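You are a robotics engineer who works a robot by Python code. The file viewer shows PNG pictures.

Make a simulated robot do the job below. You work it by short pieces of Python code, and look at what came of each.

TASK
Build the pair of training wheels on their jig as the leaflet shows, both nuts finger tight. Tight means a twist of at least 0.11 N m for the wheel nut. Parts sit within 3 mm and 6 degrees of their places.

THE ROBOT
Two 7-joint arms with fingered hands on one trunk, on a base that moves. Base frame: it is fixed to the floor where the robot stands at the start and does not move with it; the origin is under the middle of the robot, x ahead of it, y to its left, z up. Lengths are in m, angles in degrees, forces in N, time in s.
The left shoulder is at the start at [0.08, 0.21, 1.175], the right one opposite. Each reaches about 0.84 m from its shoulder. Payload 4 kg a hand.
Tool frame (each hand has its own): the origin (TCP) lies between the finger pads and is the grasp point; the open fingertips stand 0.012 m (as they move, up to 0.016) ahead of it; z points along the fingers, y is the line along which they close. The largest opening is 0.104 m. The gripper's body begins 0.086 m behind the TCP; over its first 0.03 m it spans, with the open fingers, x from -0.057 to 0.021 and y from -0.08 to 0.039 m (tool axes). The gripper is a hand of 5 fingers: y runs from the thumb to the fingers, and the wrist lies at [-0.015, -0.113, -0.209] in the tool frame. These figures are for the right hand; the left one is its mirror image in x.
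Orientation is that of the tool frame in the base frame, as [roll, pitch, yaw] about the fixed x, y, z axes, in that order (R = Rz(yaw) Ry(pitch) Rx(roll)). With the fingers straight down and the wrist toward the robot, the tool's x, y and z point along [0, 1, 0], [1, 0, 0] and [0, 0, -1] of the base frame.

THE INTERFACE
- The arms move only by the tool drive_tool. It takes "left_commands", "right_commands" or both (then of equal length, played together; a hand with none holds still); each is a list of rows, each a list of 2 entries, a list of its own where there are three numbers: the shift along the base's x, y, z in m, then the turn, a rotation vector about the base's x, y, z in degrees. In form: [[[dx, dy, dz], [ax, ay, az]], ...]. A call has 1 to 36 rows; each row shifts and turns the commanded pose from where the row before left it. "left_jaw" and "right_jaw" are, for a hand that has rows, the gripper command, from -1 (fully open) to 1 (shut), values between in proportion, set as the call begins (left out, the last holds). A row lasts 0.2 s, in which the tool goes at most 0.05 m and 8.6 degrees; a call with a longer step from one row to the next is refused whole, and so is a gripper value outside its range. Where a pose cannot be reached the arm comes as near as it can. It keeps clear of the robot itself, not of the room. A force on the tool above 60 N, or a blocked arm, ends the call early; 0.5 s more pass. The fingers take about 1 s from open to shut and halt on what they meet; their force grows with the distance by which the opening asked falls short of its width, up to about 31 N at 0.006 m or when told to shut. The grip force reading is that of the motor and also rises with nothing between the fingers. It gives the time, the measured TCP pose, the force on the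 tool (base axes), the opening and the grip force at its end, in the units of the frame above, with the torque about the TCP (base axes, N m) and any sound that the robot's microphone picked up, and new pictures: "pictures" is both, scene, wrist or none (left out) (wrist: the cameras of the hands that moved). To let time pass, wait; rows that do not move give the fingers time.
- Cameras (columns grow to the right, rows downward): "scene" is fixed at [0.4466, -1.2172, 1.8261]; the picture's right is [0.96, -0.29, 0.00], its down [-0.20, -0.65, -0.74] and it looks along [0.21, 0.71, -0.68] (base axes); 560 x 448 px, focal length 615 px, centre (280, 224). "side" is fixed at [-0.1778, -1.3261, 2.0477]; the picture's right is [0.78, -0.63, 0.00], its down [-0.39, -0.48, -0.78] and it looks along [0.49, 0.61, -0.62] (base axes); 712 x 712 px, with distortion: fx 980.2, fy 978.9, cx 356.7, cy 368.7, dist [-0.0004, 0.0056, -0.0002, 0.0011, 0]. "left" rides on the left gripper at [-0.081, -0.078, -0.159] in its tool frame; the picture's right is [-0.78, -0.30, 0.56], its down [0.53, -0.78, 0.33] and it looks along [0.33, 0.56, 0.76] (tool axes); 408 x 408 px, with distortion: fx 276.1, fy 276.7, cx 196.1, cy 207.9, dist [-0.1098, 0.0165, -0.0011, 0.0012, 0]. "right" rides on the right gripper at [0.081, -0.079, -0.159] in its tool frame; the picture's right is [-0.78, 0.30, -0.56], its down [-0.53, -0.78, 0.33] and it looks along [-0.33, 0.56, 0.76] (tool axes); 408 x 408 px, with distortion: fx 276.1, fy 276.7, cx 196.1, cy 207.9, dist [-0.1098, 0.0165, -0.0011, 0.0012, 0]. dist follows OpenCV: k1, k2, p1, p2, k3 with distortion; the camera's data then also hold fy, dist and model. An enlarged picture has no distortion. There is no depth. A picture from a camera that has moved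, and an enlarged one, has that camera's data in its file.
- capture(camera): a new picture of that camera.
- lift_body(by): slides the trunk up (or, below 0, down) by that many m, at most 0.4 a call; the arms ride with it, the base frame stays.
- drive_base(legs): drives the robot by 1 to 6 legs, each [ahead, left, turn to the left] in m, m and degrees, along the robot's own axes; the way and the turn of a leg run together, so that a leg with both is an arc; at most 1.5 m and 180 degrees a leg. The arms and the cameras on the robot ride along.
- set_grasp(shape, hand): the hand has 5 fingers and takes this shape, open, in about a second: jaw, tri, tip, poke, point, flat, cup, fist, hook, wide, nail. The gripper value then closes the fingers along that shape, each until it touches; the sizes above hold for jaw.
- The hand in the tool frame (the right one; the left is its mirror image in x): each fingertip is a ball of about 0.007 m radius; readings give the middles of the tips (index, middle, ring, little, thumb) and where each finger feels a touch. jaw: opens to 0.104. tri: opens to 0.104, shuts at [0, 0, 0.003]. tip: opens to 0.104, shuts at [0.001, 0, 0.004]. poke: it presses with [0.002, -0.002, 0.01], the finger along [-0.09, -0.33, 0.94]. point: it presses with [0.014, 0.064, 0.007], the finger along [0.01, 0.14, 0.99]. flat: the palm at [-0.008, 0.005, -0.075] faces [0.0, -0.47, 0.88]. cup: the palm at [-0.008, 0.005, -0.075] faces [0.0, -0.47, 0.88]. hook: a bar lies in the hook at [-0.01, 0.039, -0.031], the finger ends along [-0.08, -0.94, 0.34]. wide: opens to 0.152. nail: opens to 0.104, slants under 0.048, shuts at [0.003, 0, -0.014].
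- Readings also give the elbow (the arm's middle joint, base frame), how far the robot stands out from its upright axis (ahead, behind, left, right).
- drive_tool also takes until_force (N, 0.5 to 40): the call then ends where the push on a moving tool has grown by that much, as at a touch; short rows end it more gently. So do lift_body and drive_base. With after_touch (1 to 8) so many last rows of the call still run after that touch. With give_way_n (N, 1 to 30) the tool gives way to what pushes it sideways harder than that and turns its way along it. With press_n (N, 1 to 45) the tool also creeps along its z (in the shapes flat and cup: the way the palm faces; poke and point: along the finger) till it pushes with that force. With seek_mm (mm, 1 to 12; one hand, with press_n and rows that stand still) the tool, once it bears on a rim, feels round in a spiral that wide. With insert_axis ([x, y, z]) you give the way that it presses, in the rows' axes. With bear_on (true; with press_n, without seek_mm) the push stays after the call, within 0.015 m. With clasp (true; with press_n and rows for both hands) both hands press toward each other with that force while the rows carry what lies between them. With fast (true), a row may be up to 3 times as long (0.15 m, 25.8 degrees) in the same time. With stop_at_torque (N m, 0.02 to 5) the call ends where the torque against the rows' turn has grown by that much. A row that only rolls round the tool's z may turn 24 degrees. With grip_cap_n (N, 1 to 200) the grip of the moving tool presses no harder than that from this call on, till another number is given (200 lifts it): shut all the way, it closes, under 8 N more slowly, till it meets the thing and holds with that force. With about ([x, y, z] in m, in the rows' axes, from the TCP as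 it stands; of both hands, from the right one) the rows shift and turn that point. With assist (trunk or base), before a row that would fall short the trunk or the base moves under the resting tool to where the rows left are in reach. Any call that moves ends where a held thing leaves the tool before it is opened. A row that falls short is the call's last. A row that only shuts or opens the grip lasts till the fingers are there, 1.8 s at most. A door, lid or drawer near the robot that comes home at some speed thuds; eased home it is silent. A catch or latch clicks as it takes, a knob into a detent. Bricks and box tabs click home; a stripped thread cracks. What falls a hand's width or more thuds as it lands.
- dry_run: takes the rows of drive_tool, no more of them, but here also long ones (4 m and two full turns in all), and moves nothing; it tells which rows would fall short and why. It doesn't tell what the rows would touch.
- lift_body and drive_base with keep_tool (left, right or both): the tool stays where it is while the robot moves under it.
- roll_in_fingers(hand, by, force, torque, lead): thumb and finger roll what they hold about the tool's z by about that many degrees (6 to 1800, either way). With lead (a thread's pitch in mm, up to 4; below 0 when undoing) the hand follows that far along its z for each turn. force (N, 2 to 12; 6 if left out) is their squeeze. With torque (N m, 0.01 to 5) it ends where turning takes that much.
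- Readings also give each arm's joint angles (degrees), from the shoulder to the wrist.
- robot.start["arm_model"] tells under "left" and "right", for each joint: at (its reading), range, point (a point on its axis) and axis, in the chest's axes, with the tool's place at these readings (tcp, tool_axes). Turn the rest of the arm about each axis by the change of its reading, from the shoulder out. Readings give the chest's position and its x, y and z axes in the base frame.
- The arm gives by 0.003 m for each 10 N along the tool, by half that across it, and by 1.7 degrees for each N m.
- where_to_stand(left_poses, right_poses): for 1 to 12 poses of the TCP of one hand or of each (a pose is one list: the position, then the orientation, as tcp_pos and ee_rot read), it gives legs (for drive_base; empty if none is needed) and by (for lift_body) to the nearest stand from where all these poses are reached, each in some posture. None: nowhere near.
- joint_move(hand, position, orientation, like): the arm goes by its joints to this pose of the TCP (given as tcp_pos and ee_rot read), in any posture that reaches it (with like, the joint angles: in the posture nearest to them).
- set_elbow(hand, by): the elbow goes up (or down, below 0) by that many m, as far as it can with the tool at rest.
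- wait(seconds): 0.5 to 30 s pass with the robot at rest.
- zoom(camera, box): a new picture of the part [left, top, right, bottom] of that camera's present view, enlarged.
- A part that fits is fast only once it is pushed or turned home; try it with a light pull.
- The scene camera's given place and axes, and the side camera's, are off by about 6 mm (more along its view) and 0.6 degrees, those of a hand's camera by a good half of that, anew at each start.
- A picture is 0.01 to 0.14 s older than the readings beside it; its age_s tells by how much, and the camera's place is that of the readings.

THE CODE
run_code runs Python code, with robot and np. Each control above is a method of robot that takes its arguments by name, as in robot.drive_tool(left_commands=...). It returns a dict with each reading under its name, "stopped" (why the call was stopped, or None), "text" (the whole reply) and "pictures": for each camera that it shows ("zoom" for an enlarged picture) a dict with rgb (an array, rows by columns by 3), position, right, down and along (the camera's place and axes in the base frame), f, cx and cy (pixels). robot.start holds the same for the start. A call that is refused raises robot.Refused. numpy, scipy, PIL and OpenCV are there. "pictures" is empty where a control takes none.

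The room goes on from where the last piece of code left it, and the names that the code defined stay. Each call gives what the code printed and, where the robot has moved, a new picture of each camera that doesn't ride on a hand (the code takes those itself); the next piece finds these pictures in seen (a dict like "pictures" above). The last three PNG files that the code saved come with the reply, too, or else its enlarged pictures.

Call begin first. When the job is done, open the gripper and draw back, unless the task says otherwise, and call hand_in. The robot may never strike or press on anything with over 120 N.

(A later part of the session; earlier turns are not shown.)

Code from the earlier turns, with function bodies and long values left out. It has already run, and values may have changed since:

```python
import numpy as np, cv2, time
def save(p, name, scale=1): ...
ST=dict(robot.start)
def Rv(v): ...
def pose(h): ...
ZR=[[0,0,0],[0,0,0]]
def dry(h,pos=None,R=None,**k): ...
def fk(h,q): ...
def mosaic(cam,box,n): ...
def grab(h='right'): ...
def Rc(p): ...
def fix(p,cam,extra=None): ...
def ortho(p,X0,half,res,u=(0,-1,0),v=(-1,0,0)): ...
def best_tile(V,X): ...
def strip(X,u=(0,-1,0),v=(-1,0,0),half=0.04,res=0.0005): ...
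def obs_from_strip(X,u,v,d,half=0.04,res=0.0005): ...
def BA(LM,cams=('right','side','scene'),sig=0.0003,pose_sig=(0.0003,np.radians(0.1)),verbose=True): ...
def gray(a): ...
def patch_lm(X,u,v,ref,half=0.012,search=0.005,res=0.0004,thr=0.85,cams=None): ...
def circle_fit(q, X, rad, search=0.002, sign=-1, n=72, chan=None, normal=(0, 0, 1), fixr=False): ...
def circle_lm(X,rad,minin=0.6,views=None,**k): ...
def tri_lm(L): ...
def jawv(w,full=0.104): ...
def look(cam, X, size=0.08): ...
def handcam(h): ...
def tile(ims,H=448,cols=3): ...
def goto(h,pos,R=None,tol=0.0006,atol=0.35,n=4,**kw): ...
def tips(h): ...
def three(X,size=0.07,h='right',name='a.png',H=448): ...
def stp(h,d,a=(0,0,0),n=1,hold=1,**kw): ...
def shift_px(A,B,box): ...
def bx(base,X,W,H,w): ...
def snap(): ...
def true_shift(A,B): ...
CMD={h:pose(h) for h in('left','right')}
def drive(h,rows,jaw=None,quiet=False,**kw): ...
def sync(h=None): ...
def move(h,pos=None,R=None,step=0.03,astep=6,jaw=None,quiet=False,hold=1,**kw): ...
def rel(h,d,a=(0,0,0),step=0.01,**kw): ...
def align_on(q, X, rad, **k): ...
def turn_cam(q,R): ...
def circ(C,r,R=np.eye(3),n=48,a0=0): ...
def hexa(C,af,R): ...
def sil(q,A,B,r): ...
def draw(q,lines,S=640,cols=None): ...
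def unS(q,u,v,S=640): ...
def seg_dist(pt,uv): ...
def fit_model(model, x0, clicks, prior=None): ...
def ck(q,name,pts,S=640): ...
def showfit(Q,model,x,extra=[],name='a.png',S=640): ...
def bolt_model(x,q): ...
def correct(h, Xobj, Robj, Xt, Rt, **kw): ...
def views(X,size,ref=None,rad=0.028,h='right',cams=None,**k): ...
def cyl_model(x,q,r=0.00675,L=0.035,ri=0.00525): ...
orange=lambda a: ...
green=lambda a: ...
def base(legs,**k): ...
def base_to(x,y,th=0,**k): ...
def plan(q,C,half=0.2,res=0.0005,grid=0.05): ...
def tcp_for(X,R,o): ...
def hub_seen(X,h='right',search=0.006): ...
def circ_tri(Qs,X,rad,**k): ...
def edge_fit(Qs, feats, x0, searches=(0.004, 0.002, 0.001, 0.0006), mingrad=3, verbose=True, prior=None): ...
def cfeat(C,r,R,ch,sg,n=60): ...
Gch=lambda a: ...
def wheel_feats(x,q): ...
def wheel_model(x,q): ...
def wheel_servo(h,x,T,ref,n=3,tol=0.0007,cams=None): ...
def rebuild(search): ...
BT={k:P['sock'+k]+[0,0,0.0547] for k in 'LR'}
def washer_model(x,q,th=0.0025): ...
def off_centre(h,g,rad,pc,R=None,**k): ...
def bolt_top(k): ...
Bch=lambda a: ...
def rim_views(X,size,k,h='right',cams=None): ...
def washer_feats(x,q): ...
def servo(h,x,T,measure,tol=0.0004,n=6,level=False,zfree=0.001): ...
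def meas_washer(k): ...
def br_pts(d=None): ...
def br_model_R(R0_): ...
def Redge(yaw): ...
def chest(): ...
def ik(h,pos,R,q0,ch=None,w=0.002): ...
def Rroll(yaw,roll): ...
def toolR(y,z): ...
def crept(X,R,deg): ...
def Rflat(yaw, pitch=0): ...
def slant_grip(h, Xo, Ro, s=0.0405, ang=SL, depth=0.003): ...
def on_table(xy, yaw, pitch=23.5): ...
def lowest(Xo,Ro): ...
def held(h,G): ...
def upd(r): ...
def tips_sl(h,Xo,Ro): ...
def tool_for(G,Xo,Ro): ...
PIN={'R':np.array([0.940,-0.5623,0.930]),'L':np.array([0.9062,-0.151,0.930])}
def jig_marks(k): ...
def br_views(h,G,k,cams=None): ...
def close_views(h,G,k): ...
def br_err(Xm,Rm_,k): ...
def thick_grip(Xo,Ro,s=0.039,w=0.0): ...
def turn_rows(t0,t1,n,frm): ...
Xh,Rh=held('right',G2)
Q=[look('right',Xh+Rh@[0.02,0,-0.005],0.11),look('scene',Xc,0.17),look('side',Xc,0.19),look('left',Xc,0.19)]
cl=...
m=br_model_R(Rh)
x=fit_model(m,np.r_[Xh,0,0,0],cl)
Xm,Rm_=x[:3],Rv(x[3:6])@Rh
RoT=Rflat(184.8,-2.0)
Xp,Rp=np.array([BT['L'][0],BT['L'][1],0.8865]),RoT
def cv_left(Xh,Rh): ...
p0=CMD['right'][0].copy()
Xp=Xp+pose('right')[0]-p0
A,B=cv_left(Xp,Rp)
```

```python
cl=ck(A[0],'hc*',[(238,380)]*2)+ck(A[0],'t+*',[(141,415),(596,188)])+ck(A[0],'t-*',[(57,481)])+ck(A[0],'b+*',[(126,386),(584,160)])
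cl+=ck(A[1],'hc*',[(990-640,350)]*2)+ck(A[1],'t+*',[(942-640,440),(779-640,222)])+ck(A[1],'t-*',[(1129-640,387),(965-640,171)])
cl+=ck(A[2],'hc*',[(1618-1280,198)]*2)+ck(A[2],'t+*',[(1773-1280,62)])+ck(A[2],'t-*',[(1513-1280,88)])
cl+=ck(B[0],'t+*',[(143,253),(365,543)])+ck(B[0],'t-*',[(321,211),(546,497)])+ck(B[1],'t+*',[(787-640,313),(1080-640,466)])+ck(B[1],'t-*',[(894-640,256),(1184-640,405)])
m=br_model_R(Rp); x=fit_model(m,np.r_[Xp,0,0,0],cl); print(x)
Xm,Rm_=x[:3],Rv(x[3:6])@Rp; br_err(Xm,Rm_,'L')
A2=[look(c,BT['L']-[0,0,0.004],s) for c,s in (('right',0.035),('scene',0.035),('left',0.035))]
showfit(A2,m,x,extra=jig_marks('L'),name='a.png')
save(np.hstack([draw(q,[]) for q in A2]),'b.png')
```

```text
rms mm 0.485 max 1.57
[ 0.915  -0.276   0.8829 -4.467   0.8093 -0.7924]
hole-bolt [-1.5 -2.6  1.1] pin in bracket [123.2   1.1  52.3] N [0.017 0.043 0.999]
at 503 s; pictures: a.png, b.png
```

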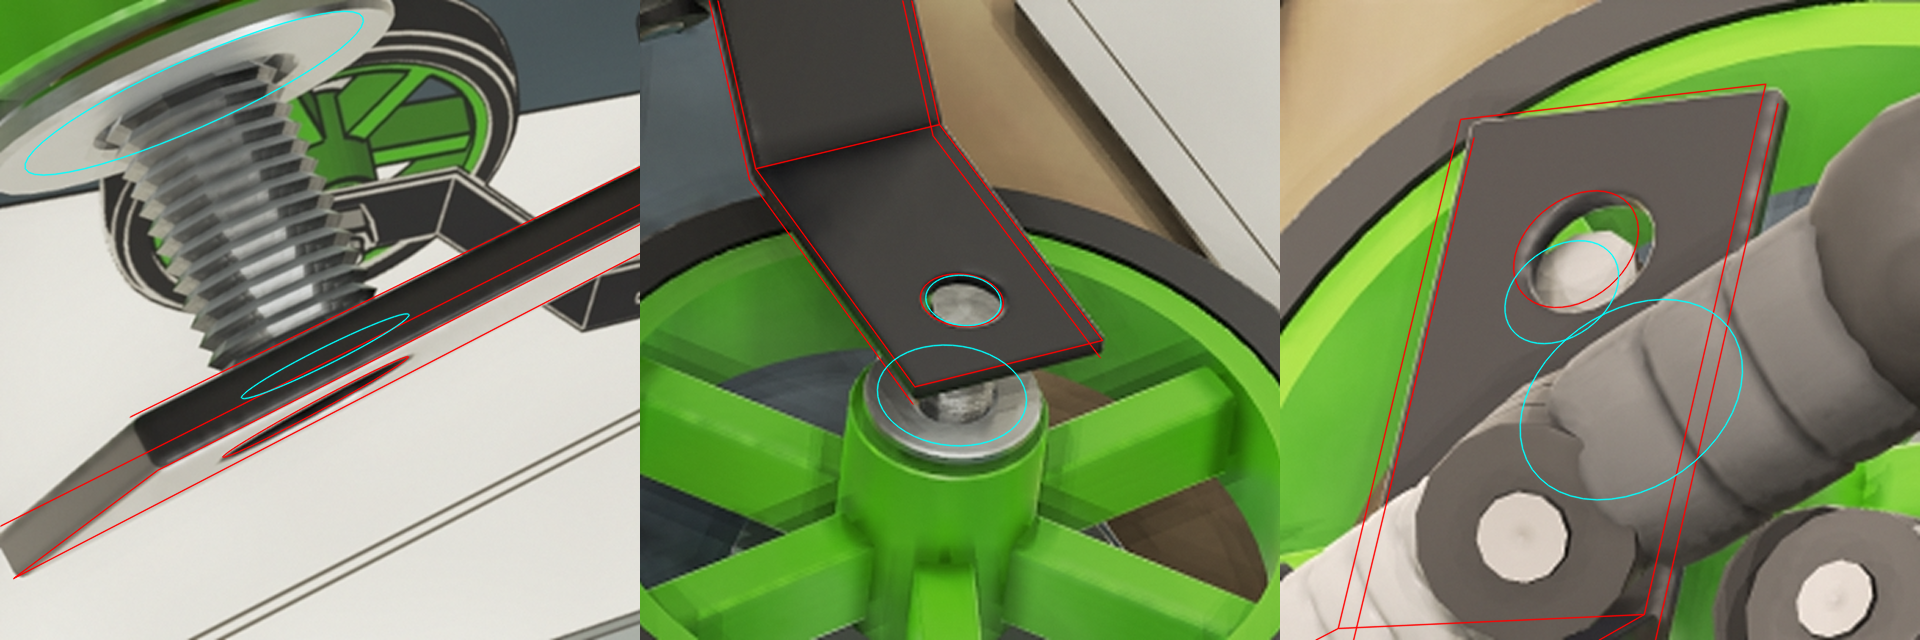

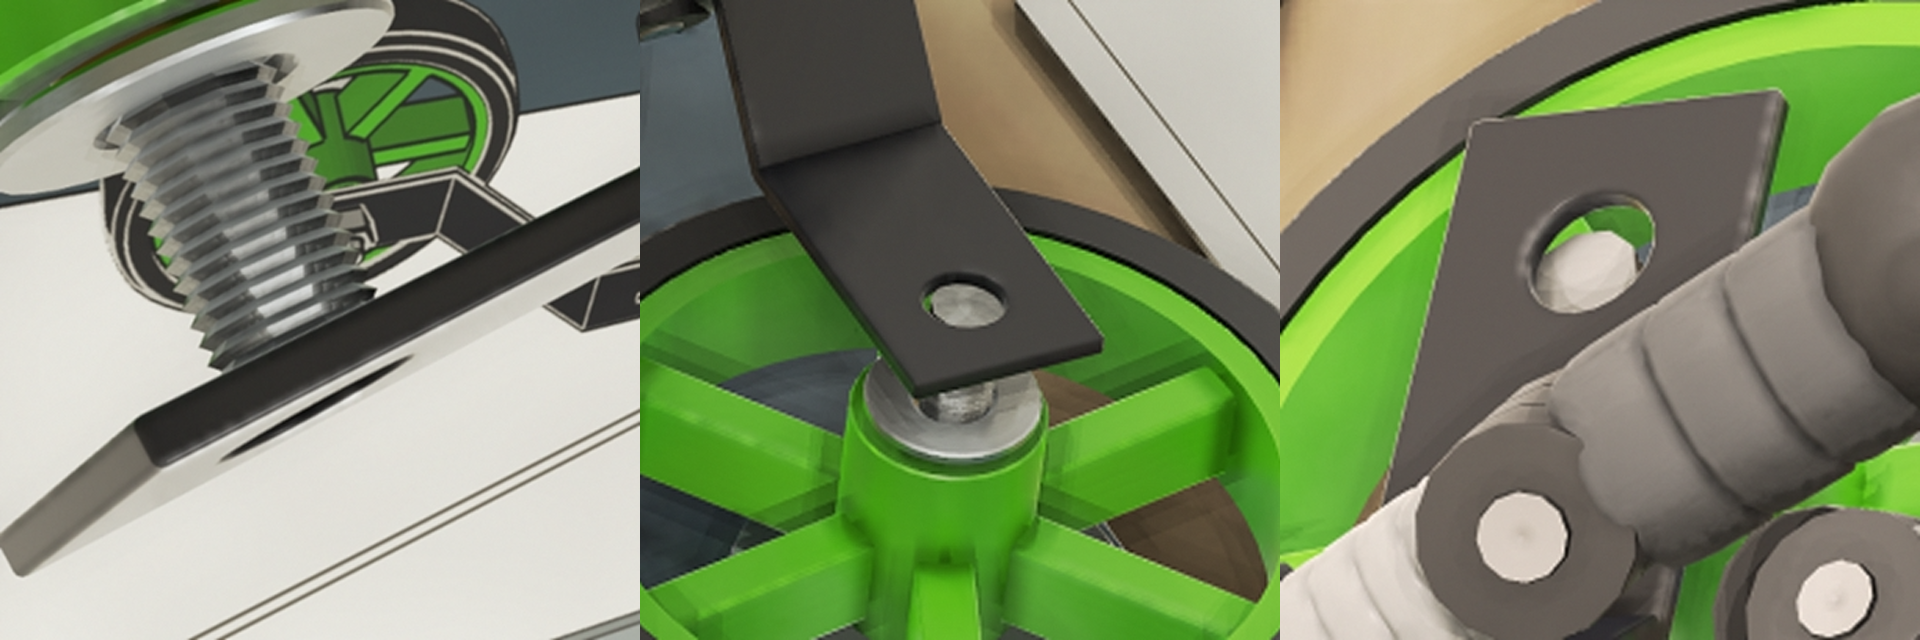

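```python
p0=pose('right')[0].copy()
drive('right',[[[0.0003,0.0006,0.0002],[0,0,0]]]*4+[ZR])
Xp=Xm+pose('right')[0]-p0; Rp=Rm_
def cv2_left():
    A=[look(c,BT['L']-[0,0,0.004],s) for c,s in (('right',0.05),('scene',0.05),('left',0.05))]
    B=[look(c,PIN['L']+[0,-0.005,0.0],0.09) for c in ('scene','side','left')]
    save(np.hstack([draw(q,jig_marks('L'),cols=[(0,255,255)]*4) for q in A]),'a.png'); save(np.hstack([draw(q,[]) for q in B]),'b.png'); return A,B
A,B=cv2_left(); print(Xp,ST['right_fingertips'])
```

```text
[right] t=504.5 pos=[ 0.9071 -0.2137  0.9098] rot=[-96.4, 52.8, -86.1] F=[-0.3, -0.2, -1.5] M=[0.02, 0.02, 0.03] open=0.0 grip=11.9 stopped=None
[ 0.9164 -0.2749  0.8843] [[0.0096, 0.0053, 0.0045], [-0.0087, 0.0055, 0.004], [-0.0253, -0.0041, -0.0664], [-0.0369, -0.0066, -0.0709], [0.0009, -0.0066, 0.0018]]
at 505 s; pictures: scene, side, a.png, b.png
```

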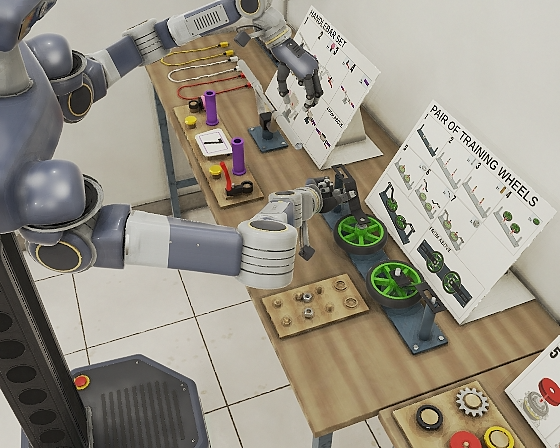

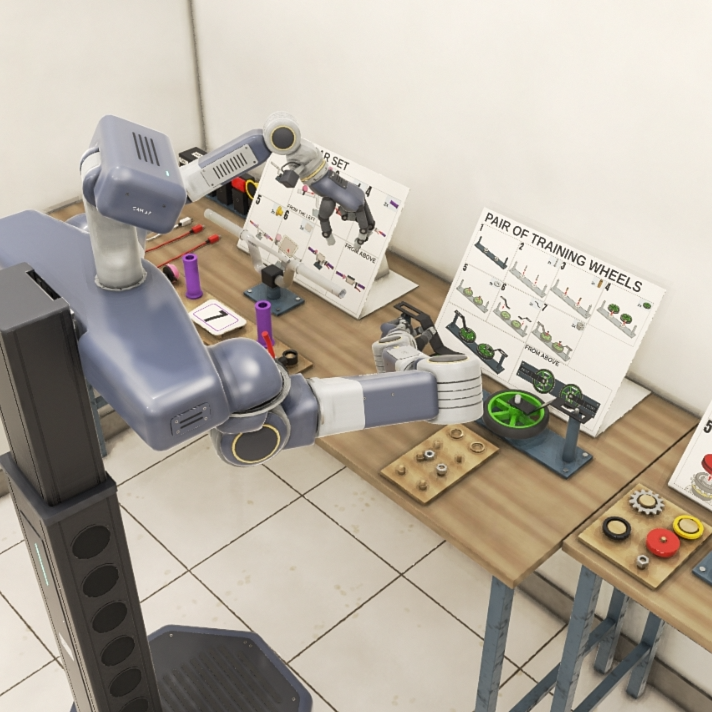

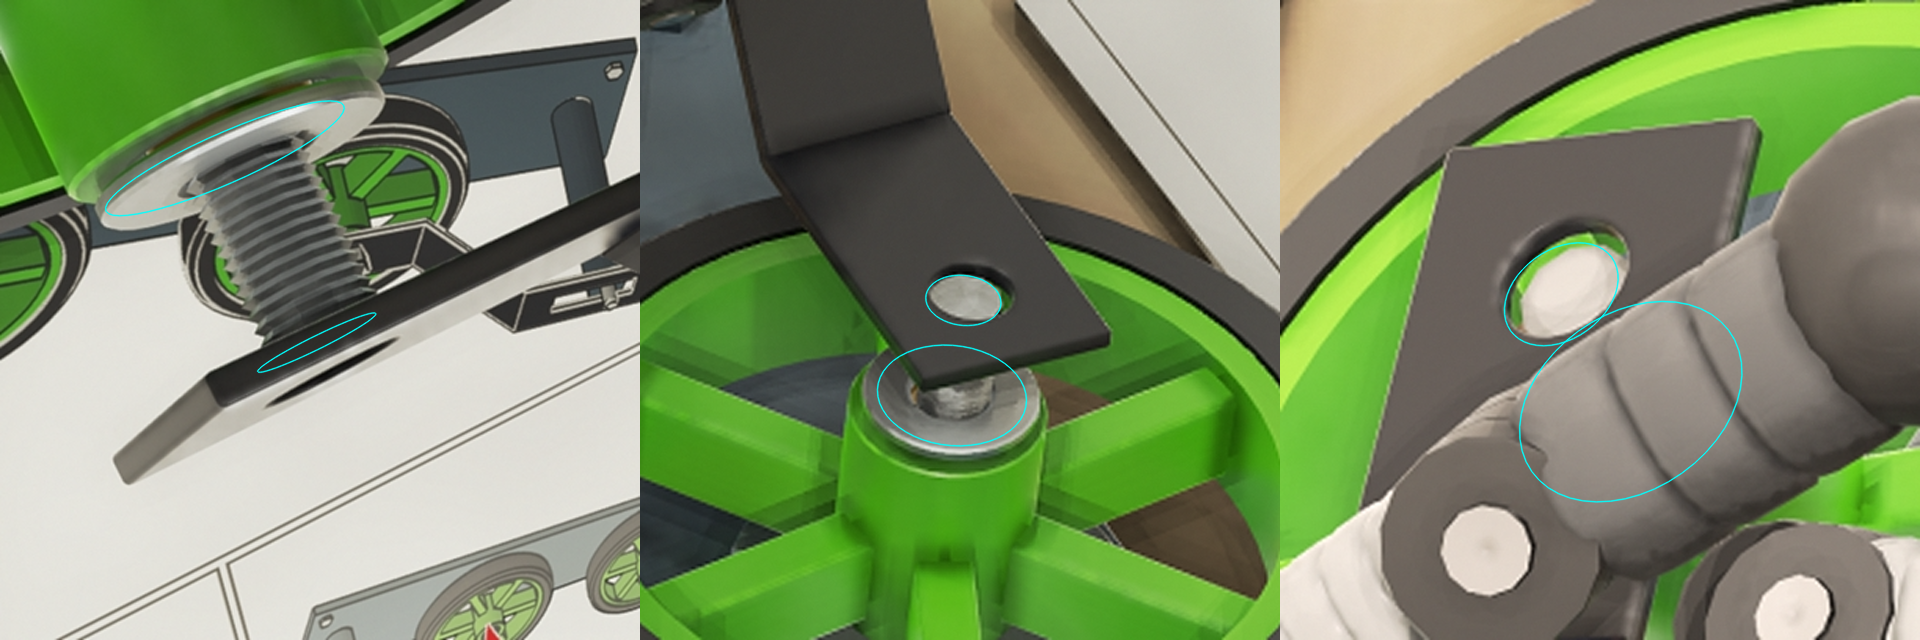

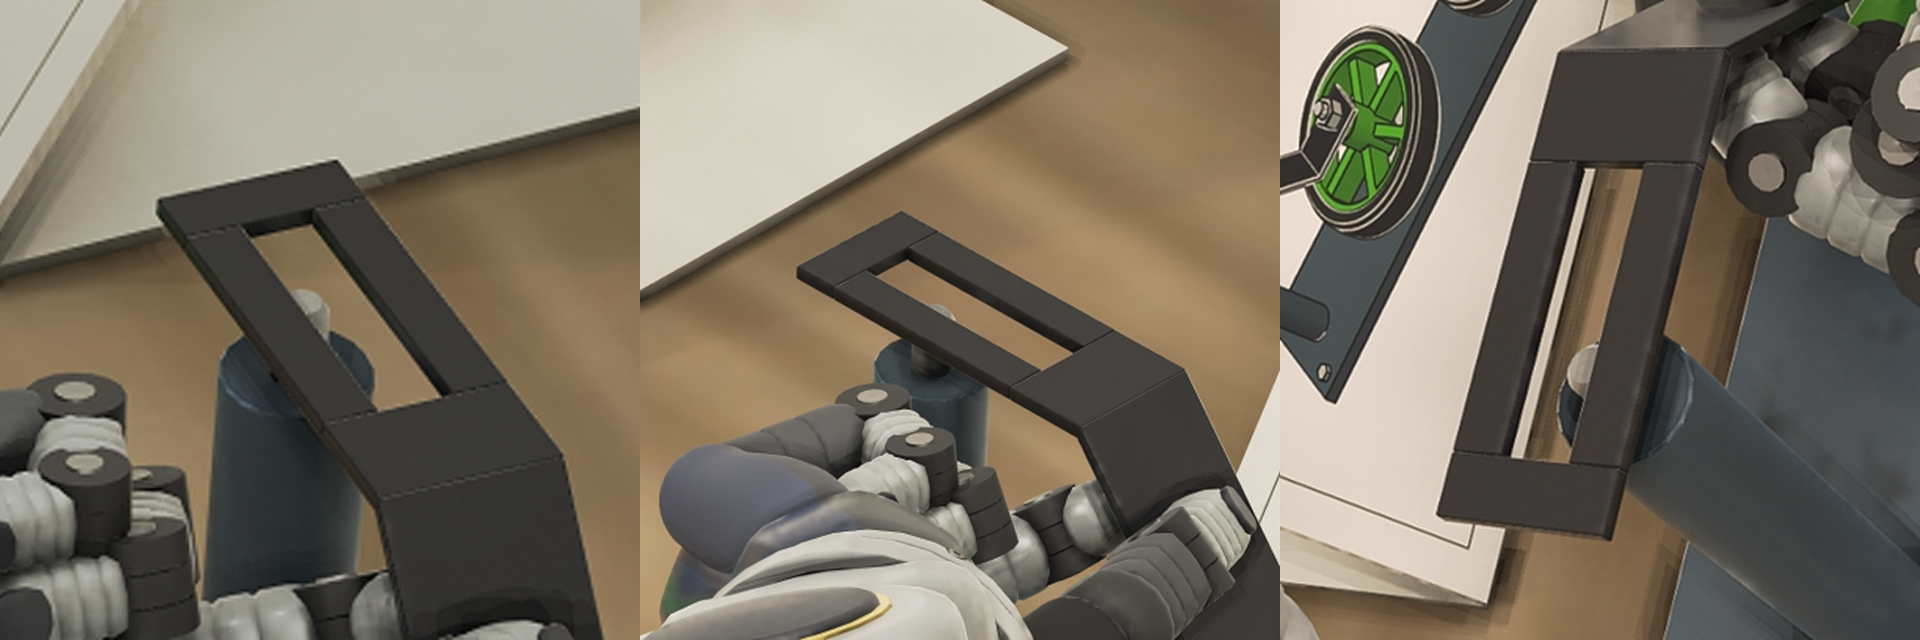

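```python
drive('right',[[[-0.0001,0,-0.001],[0,0,0]]]*5,until_force=2.0)
A,B=cv2_left(); print(ST['right_fingertips'])
```

```text
[right] t=505.7 pos=[ 0.9065 -0.2125  0.9051] rot=[-96.3, 52.7, -86.0] F=[-0.1, 1.0, -1.4] M=[-0.06, 0.0, -0.03] open=0.0001 grip=12.1 stopped=None
[[0.0096, 0.0053, 0.0045], [-0.0075, 0.008, 0.0029], [-0.0253, -0.0041, -0.0664], [-0.0369, -0.0066, -0.0709], [0.0009, -0.0066, 0.0018]]
at 506 s; pictures: scene, side, a.png, b.png
```

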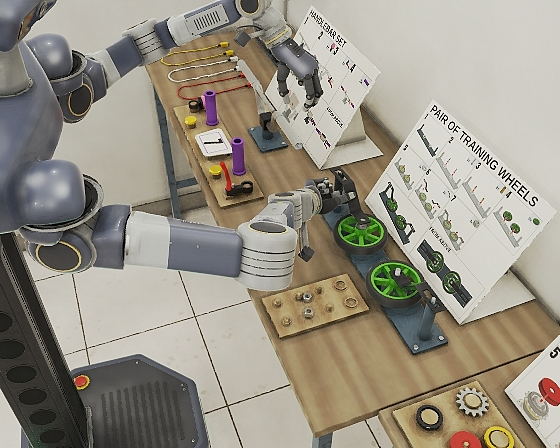

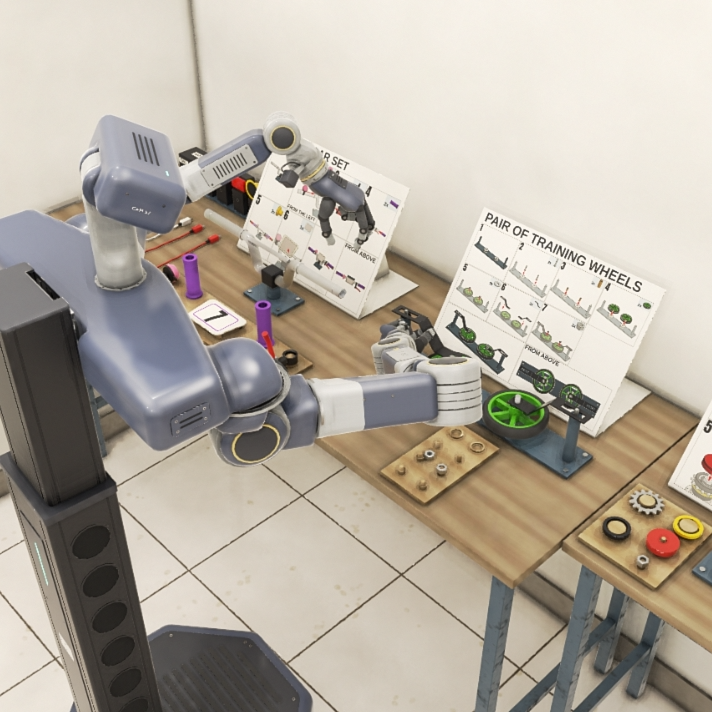

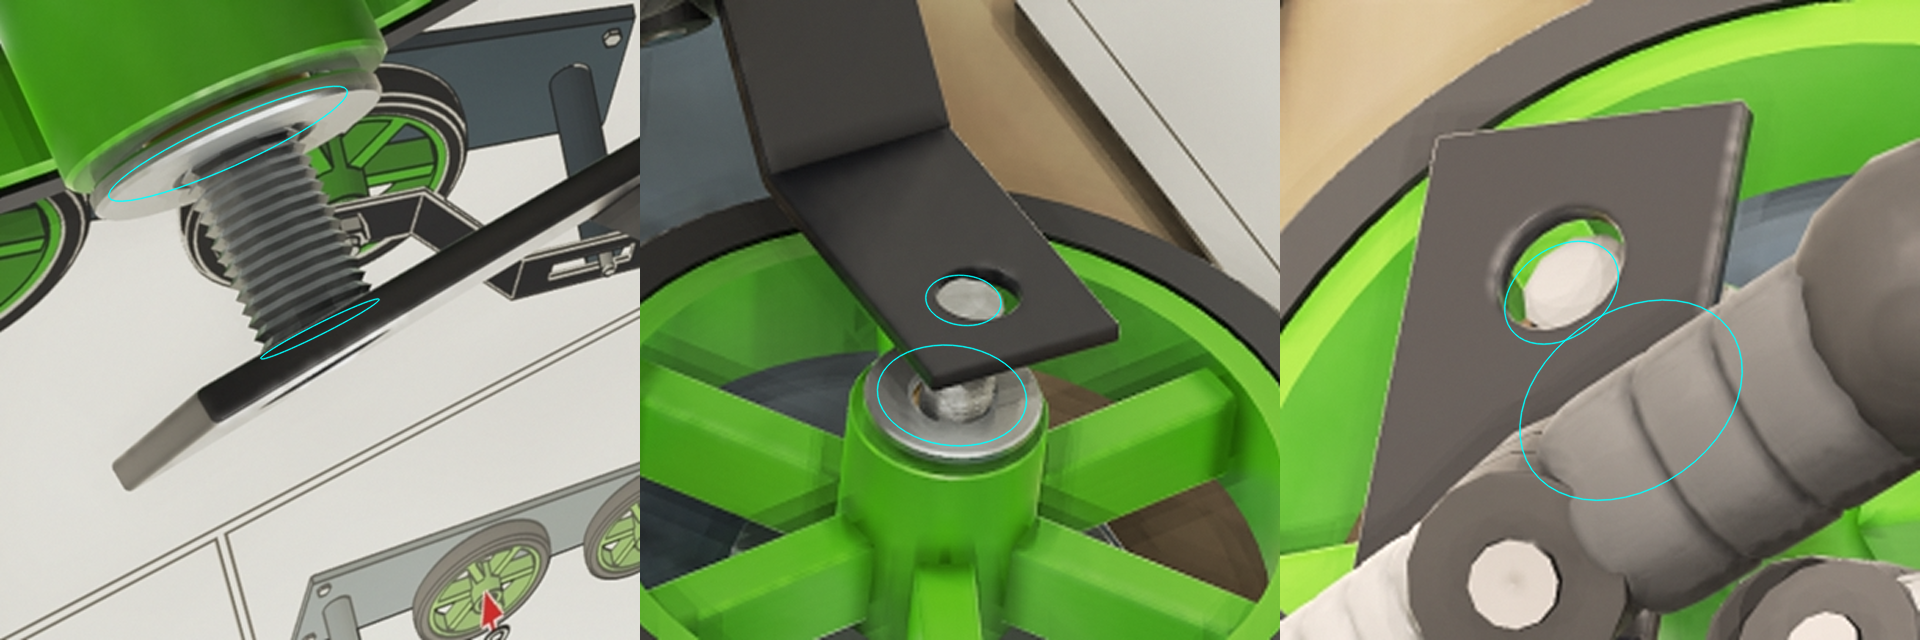

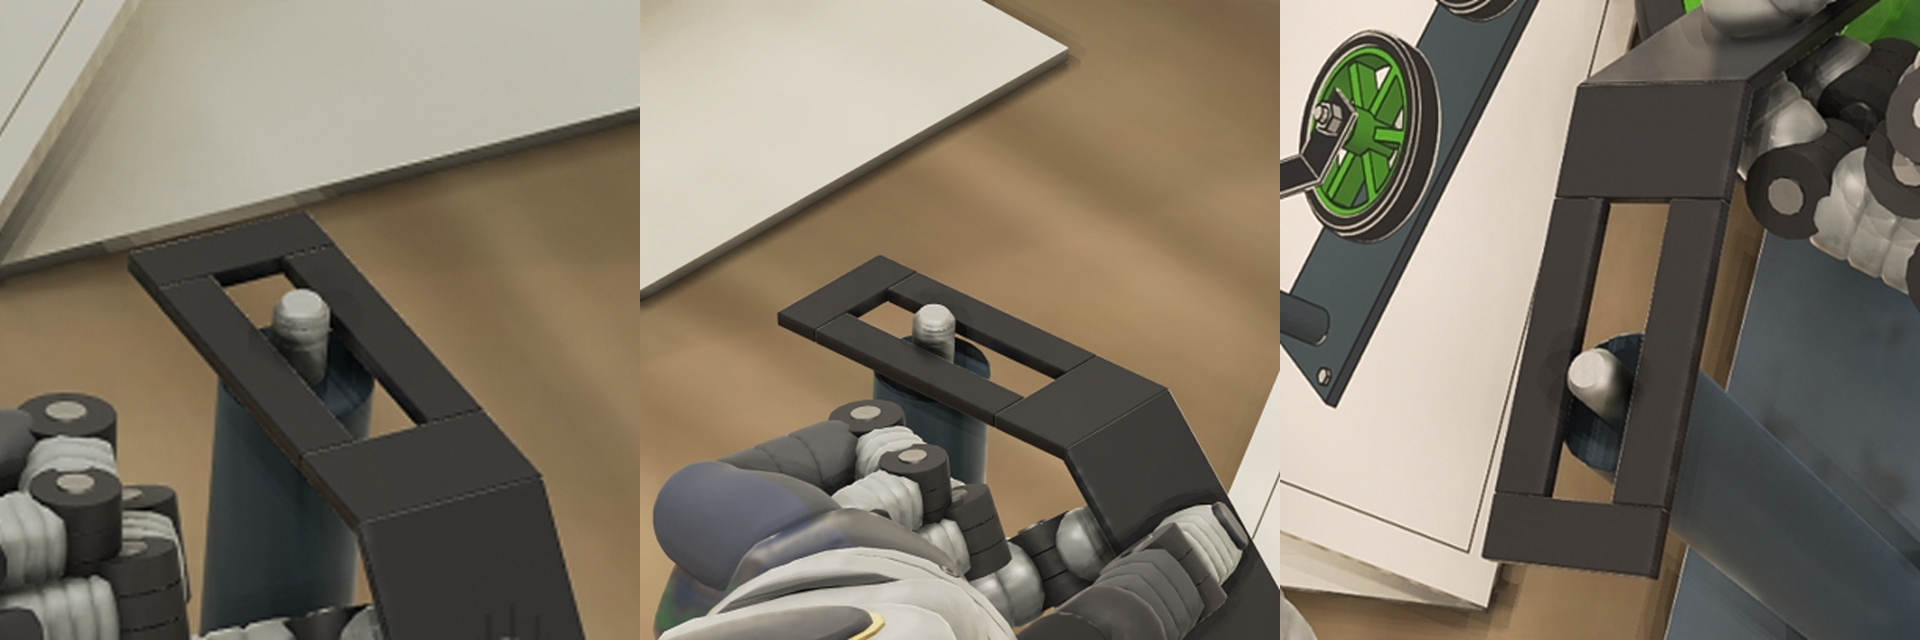

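```python
drive('right',[[[-0.0004,0.00035,0],[0,0,0]]]*4+[ZR])
A,B=cv2_left(); print(ST['right_fingertips'])
```

```text
[right] t=506.8 pos=[ 0.9051 -0.2119  0.9049] rot=[-96.6, 52.8, -86.3] F=[0.3, -0.4, -0.5] M=[-0.02, 0.0, -0.03] open=0.0 grip=11.8 stopped=None
[[0.0081, 0.0056, 0.0034], [-0.0094, 0.0061, 0.0046], [-0.0253, -0.0041, -0.0664], [-0.0369, -0.0066, -0.0709], [0.0009, -0.0066, 0.0018]]
at 507 s; pictures: scene, side, a.png, b.png
```

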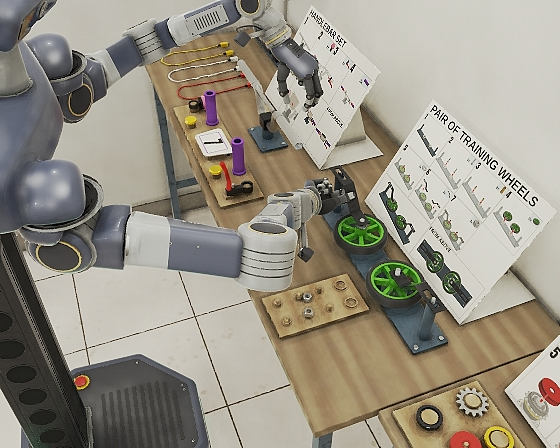

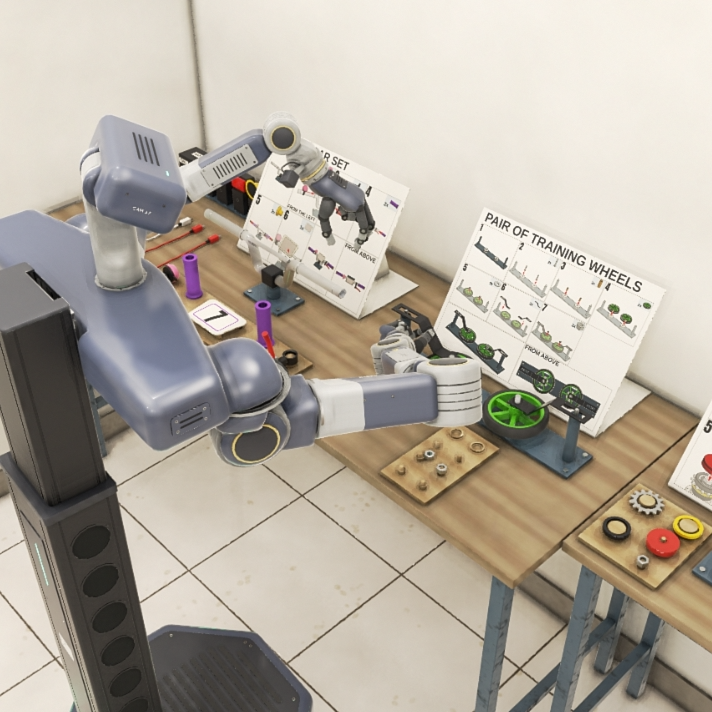

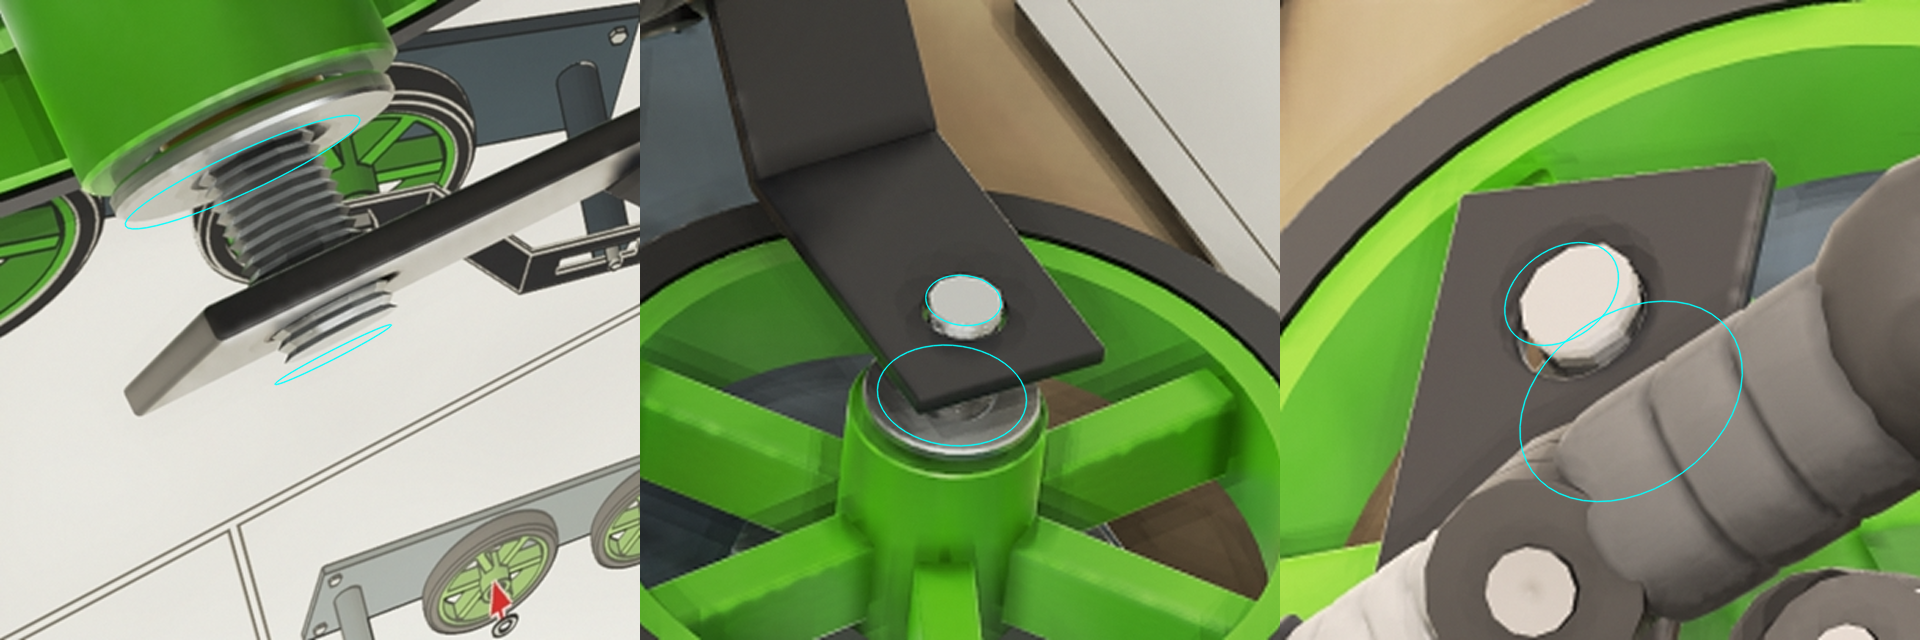

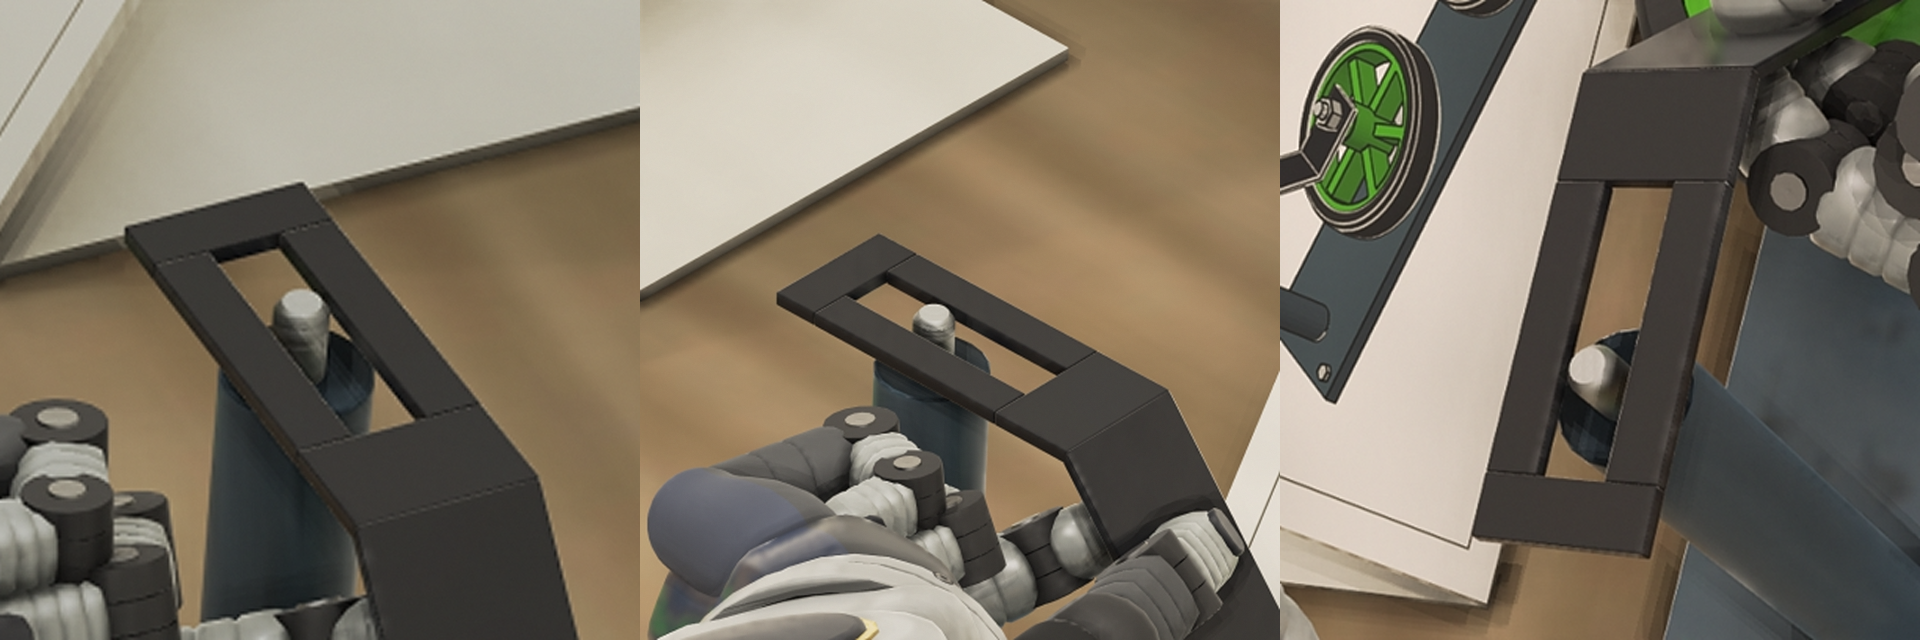

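```python
drive('right',[[[0,0.0001,-0.001],[0.15,0,0]]]*10,until_force=2.2)
A,B=cv2_left(); print(ST['right_fingertips'],np.array(tips('right')).round(4))
```

```text
[right] t=509.4 pos=[ 0.9049 -0.2114  0.8953] rot=[-96.5, 54.0, -86.2] F=[-0.1, -0.8, 0.2] M=[0.02, 0.01, 0.0] open=0.0 grip=12.2 stopped=None
[[0.0081, 0.0056, 0.0034], [-0.0094, 0.0061, 0.0046], [-0.0253, -0.0041, -0.0664], [-0.0369, -0.0066, -0.0709], [0.0002, -0.008, 0.0018]] [[ 0.9076 -0.2112  0.8853]
 [ 0.9081 -0.2003  0.899 ]
 [ 0.8392 -0.2103  0.9226]
 [ 0.8347 -0.2062  0.9337]
 [ 0.908  -0.2176  0.8997]]
at 509 s; pictures: scene, side, a.png, b.png
```

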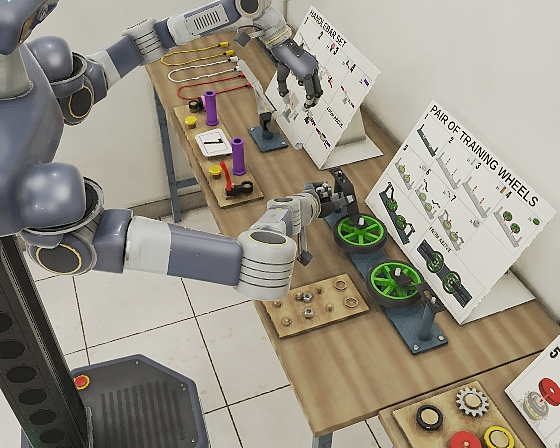

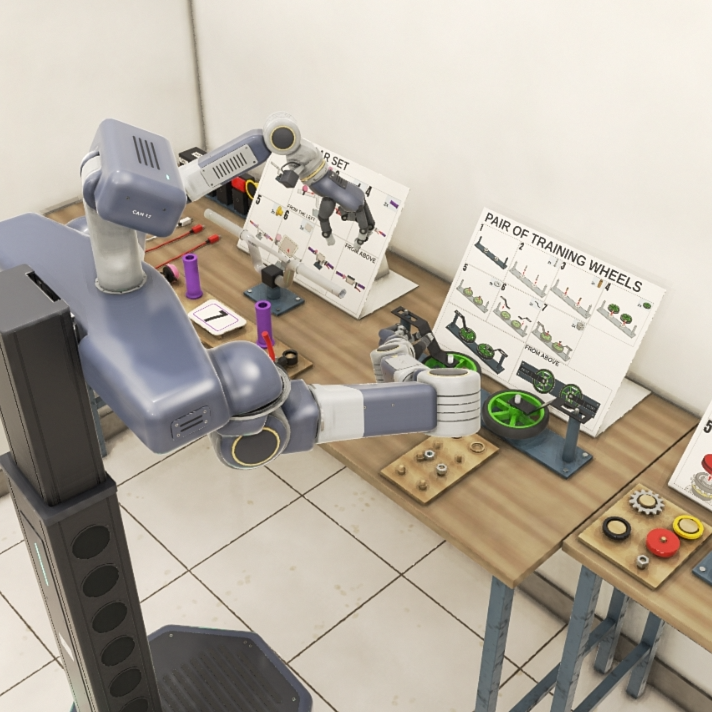

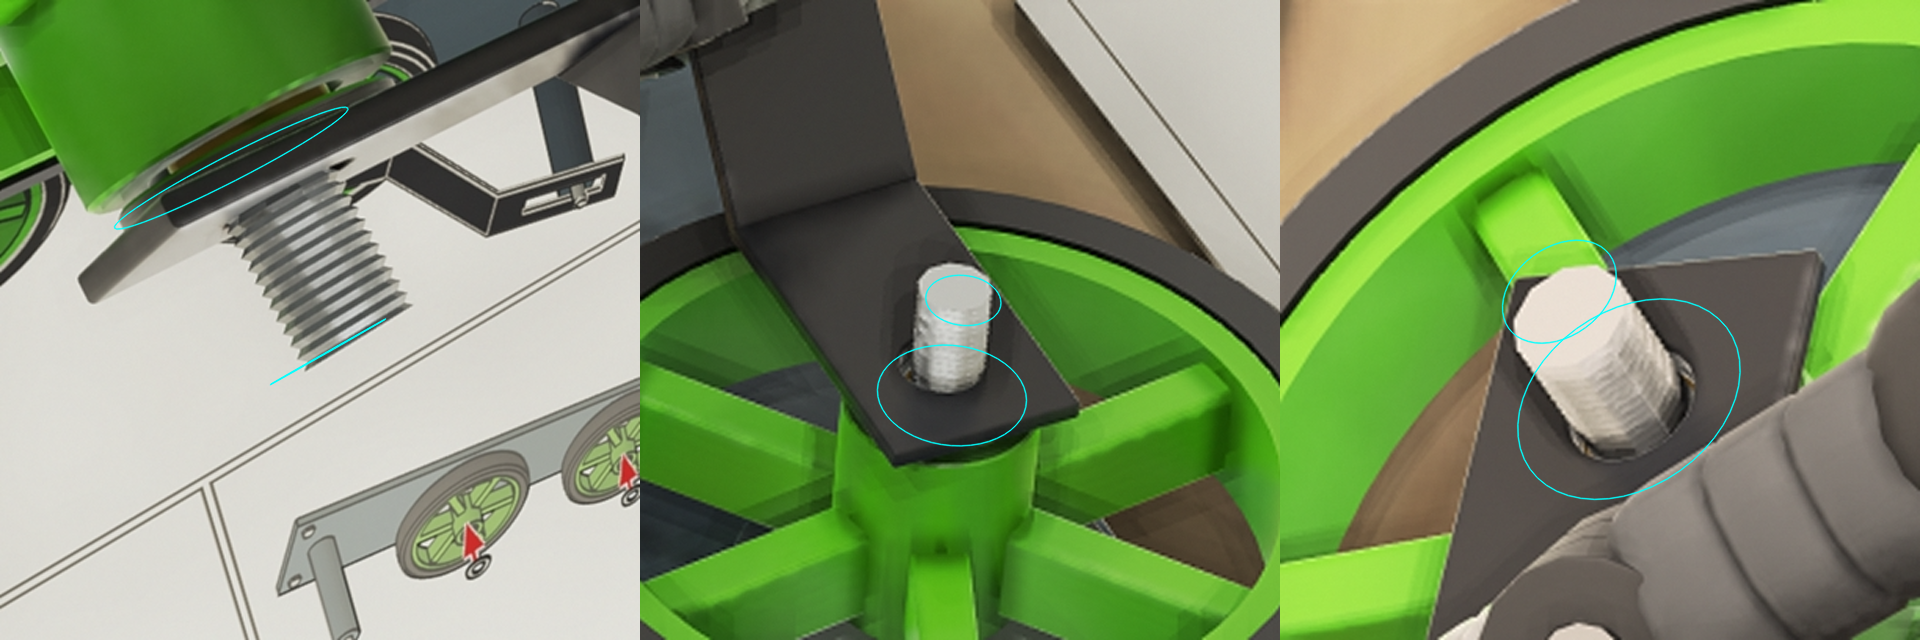

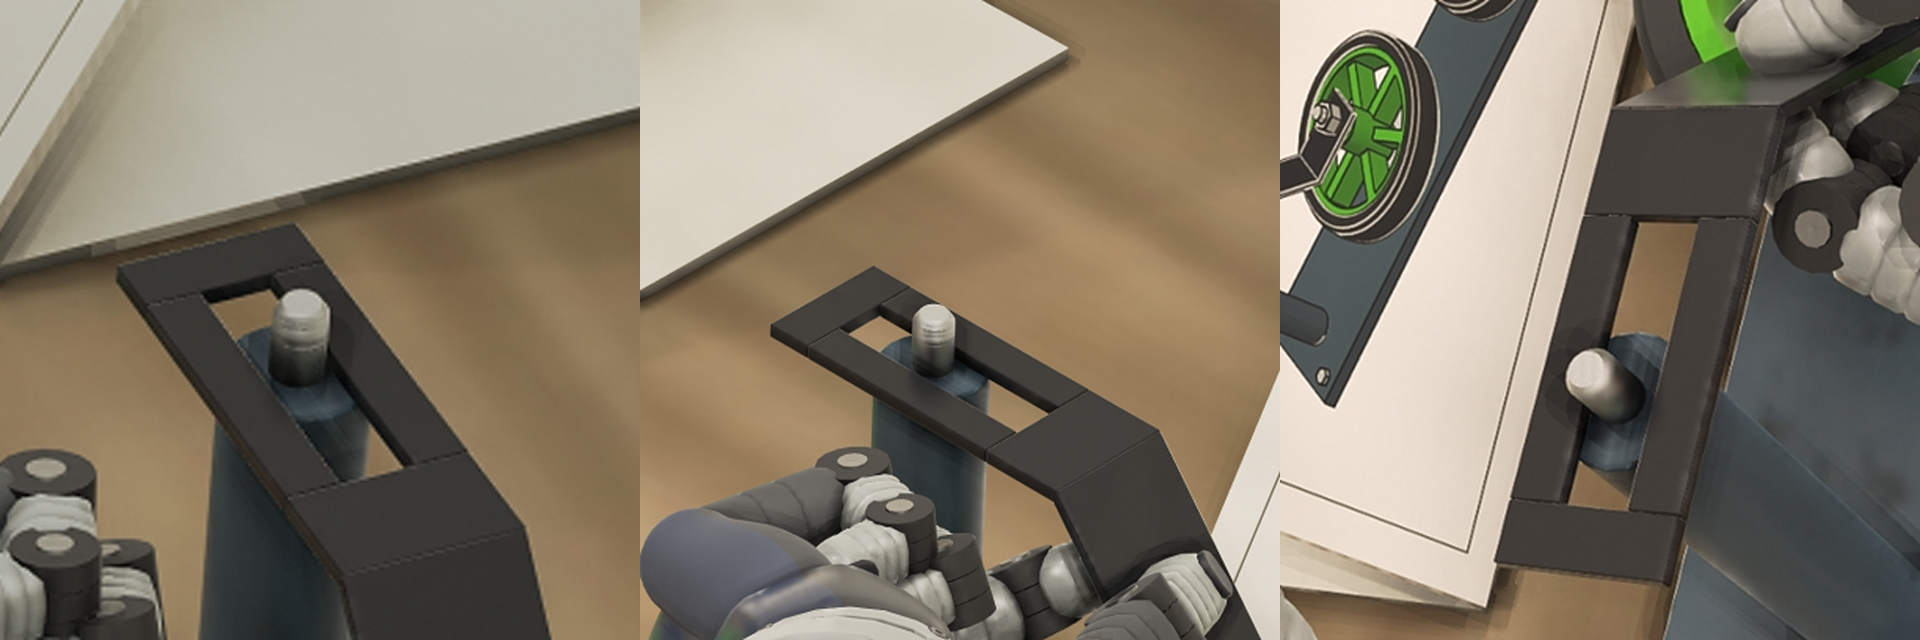

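```python
drive('right',[[[0.0003,-0.0008,0],[0,0,0]]]*2+[ZR])
drive('right',[ZR]*3,jaw=jawv(0.016)); print(ST['right_touch'])
A,B=cv2_left()
p,R=pose('right')
r=move('right',p-0.035*R[:,2],R,step=0.005,until_force=3); print(ST['right_touch'])
```

```text
[right] t=510.1 pos=[ 0.9061 -0.2124  0.8956] rot=[-96.5, 54.0, -86.2] F=[0.2, -0.1, -0.5] M=[-0.02, -0.02, 0.0] open=0.0001 grip=12.3 stopped=None
[right] t=512.0 pos=[ 0.9056 -0.2122  0.895 ] rot=[-96.6, 54.3, -86.3] F=[0.5, -0.2, 0.2] M=[0.0, 0.0, -0.01] open=0.0161 grip=0.1 stopped=None
None
[right] t=513.8 pos=[ 0.871  -0.2184  0.8968] rot=[-96.7, 54.2, -86.2] F=[-0.2, 0.3, 0.4] M=[-0.01, 0.03, -0.01] open=0.0161 grip=0.1 stopped=None
None
at 514 s; pictures: scene, side, a.png, b.png
```

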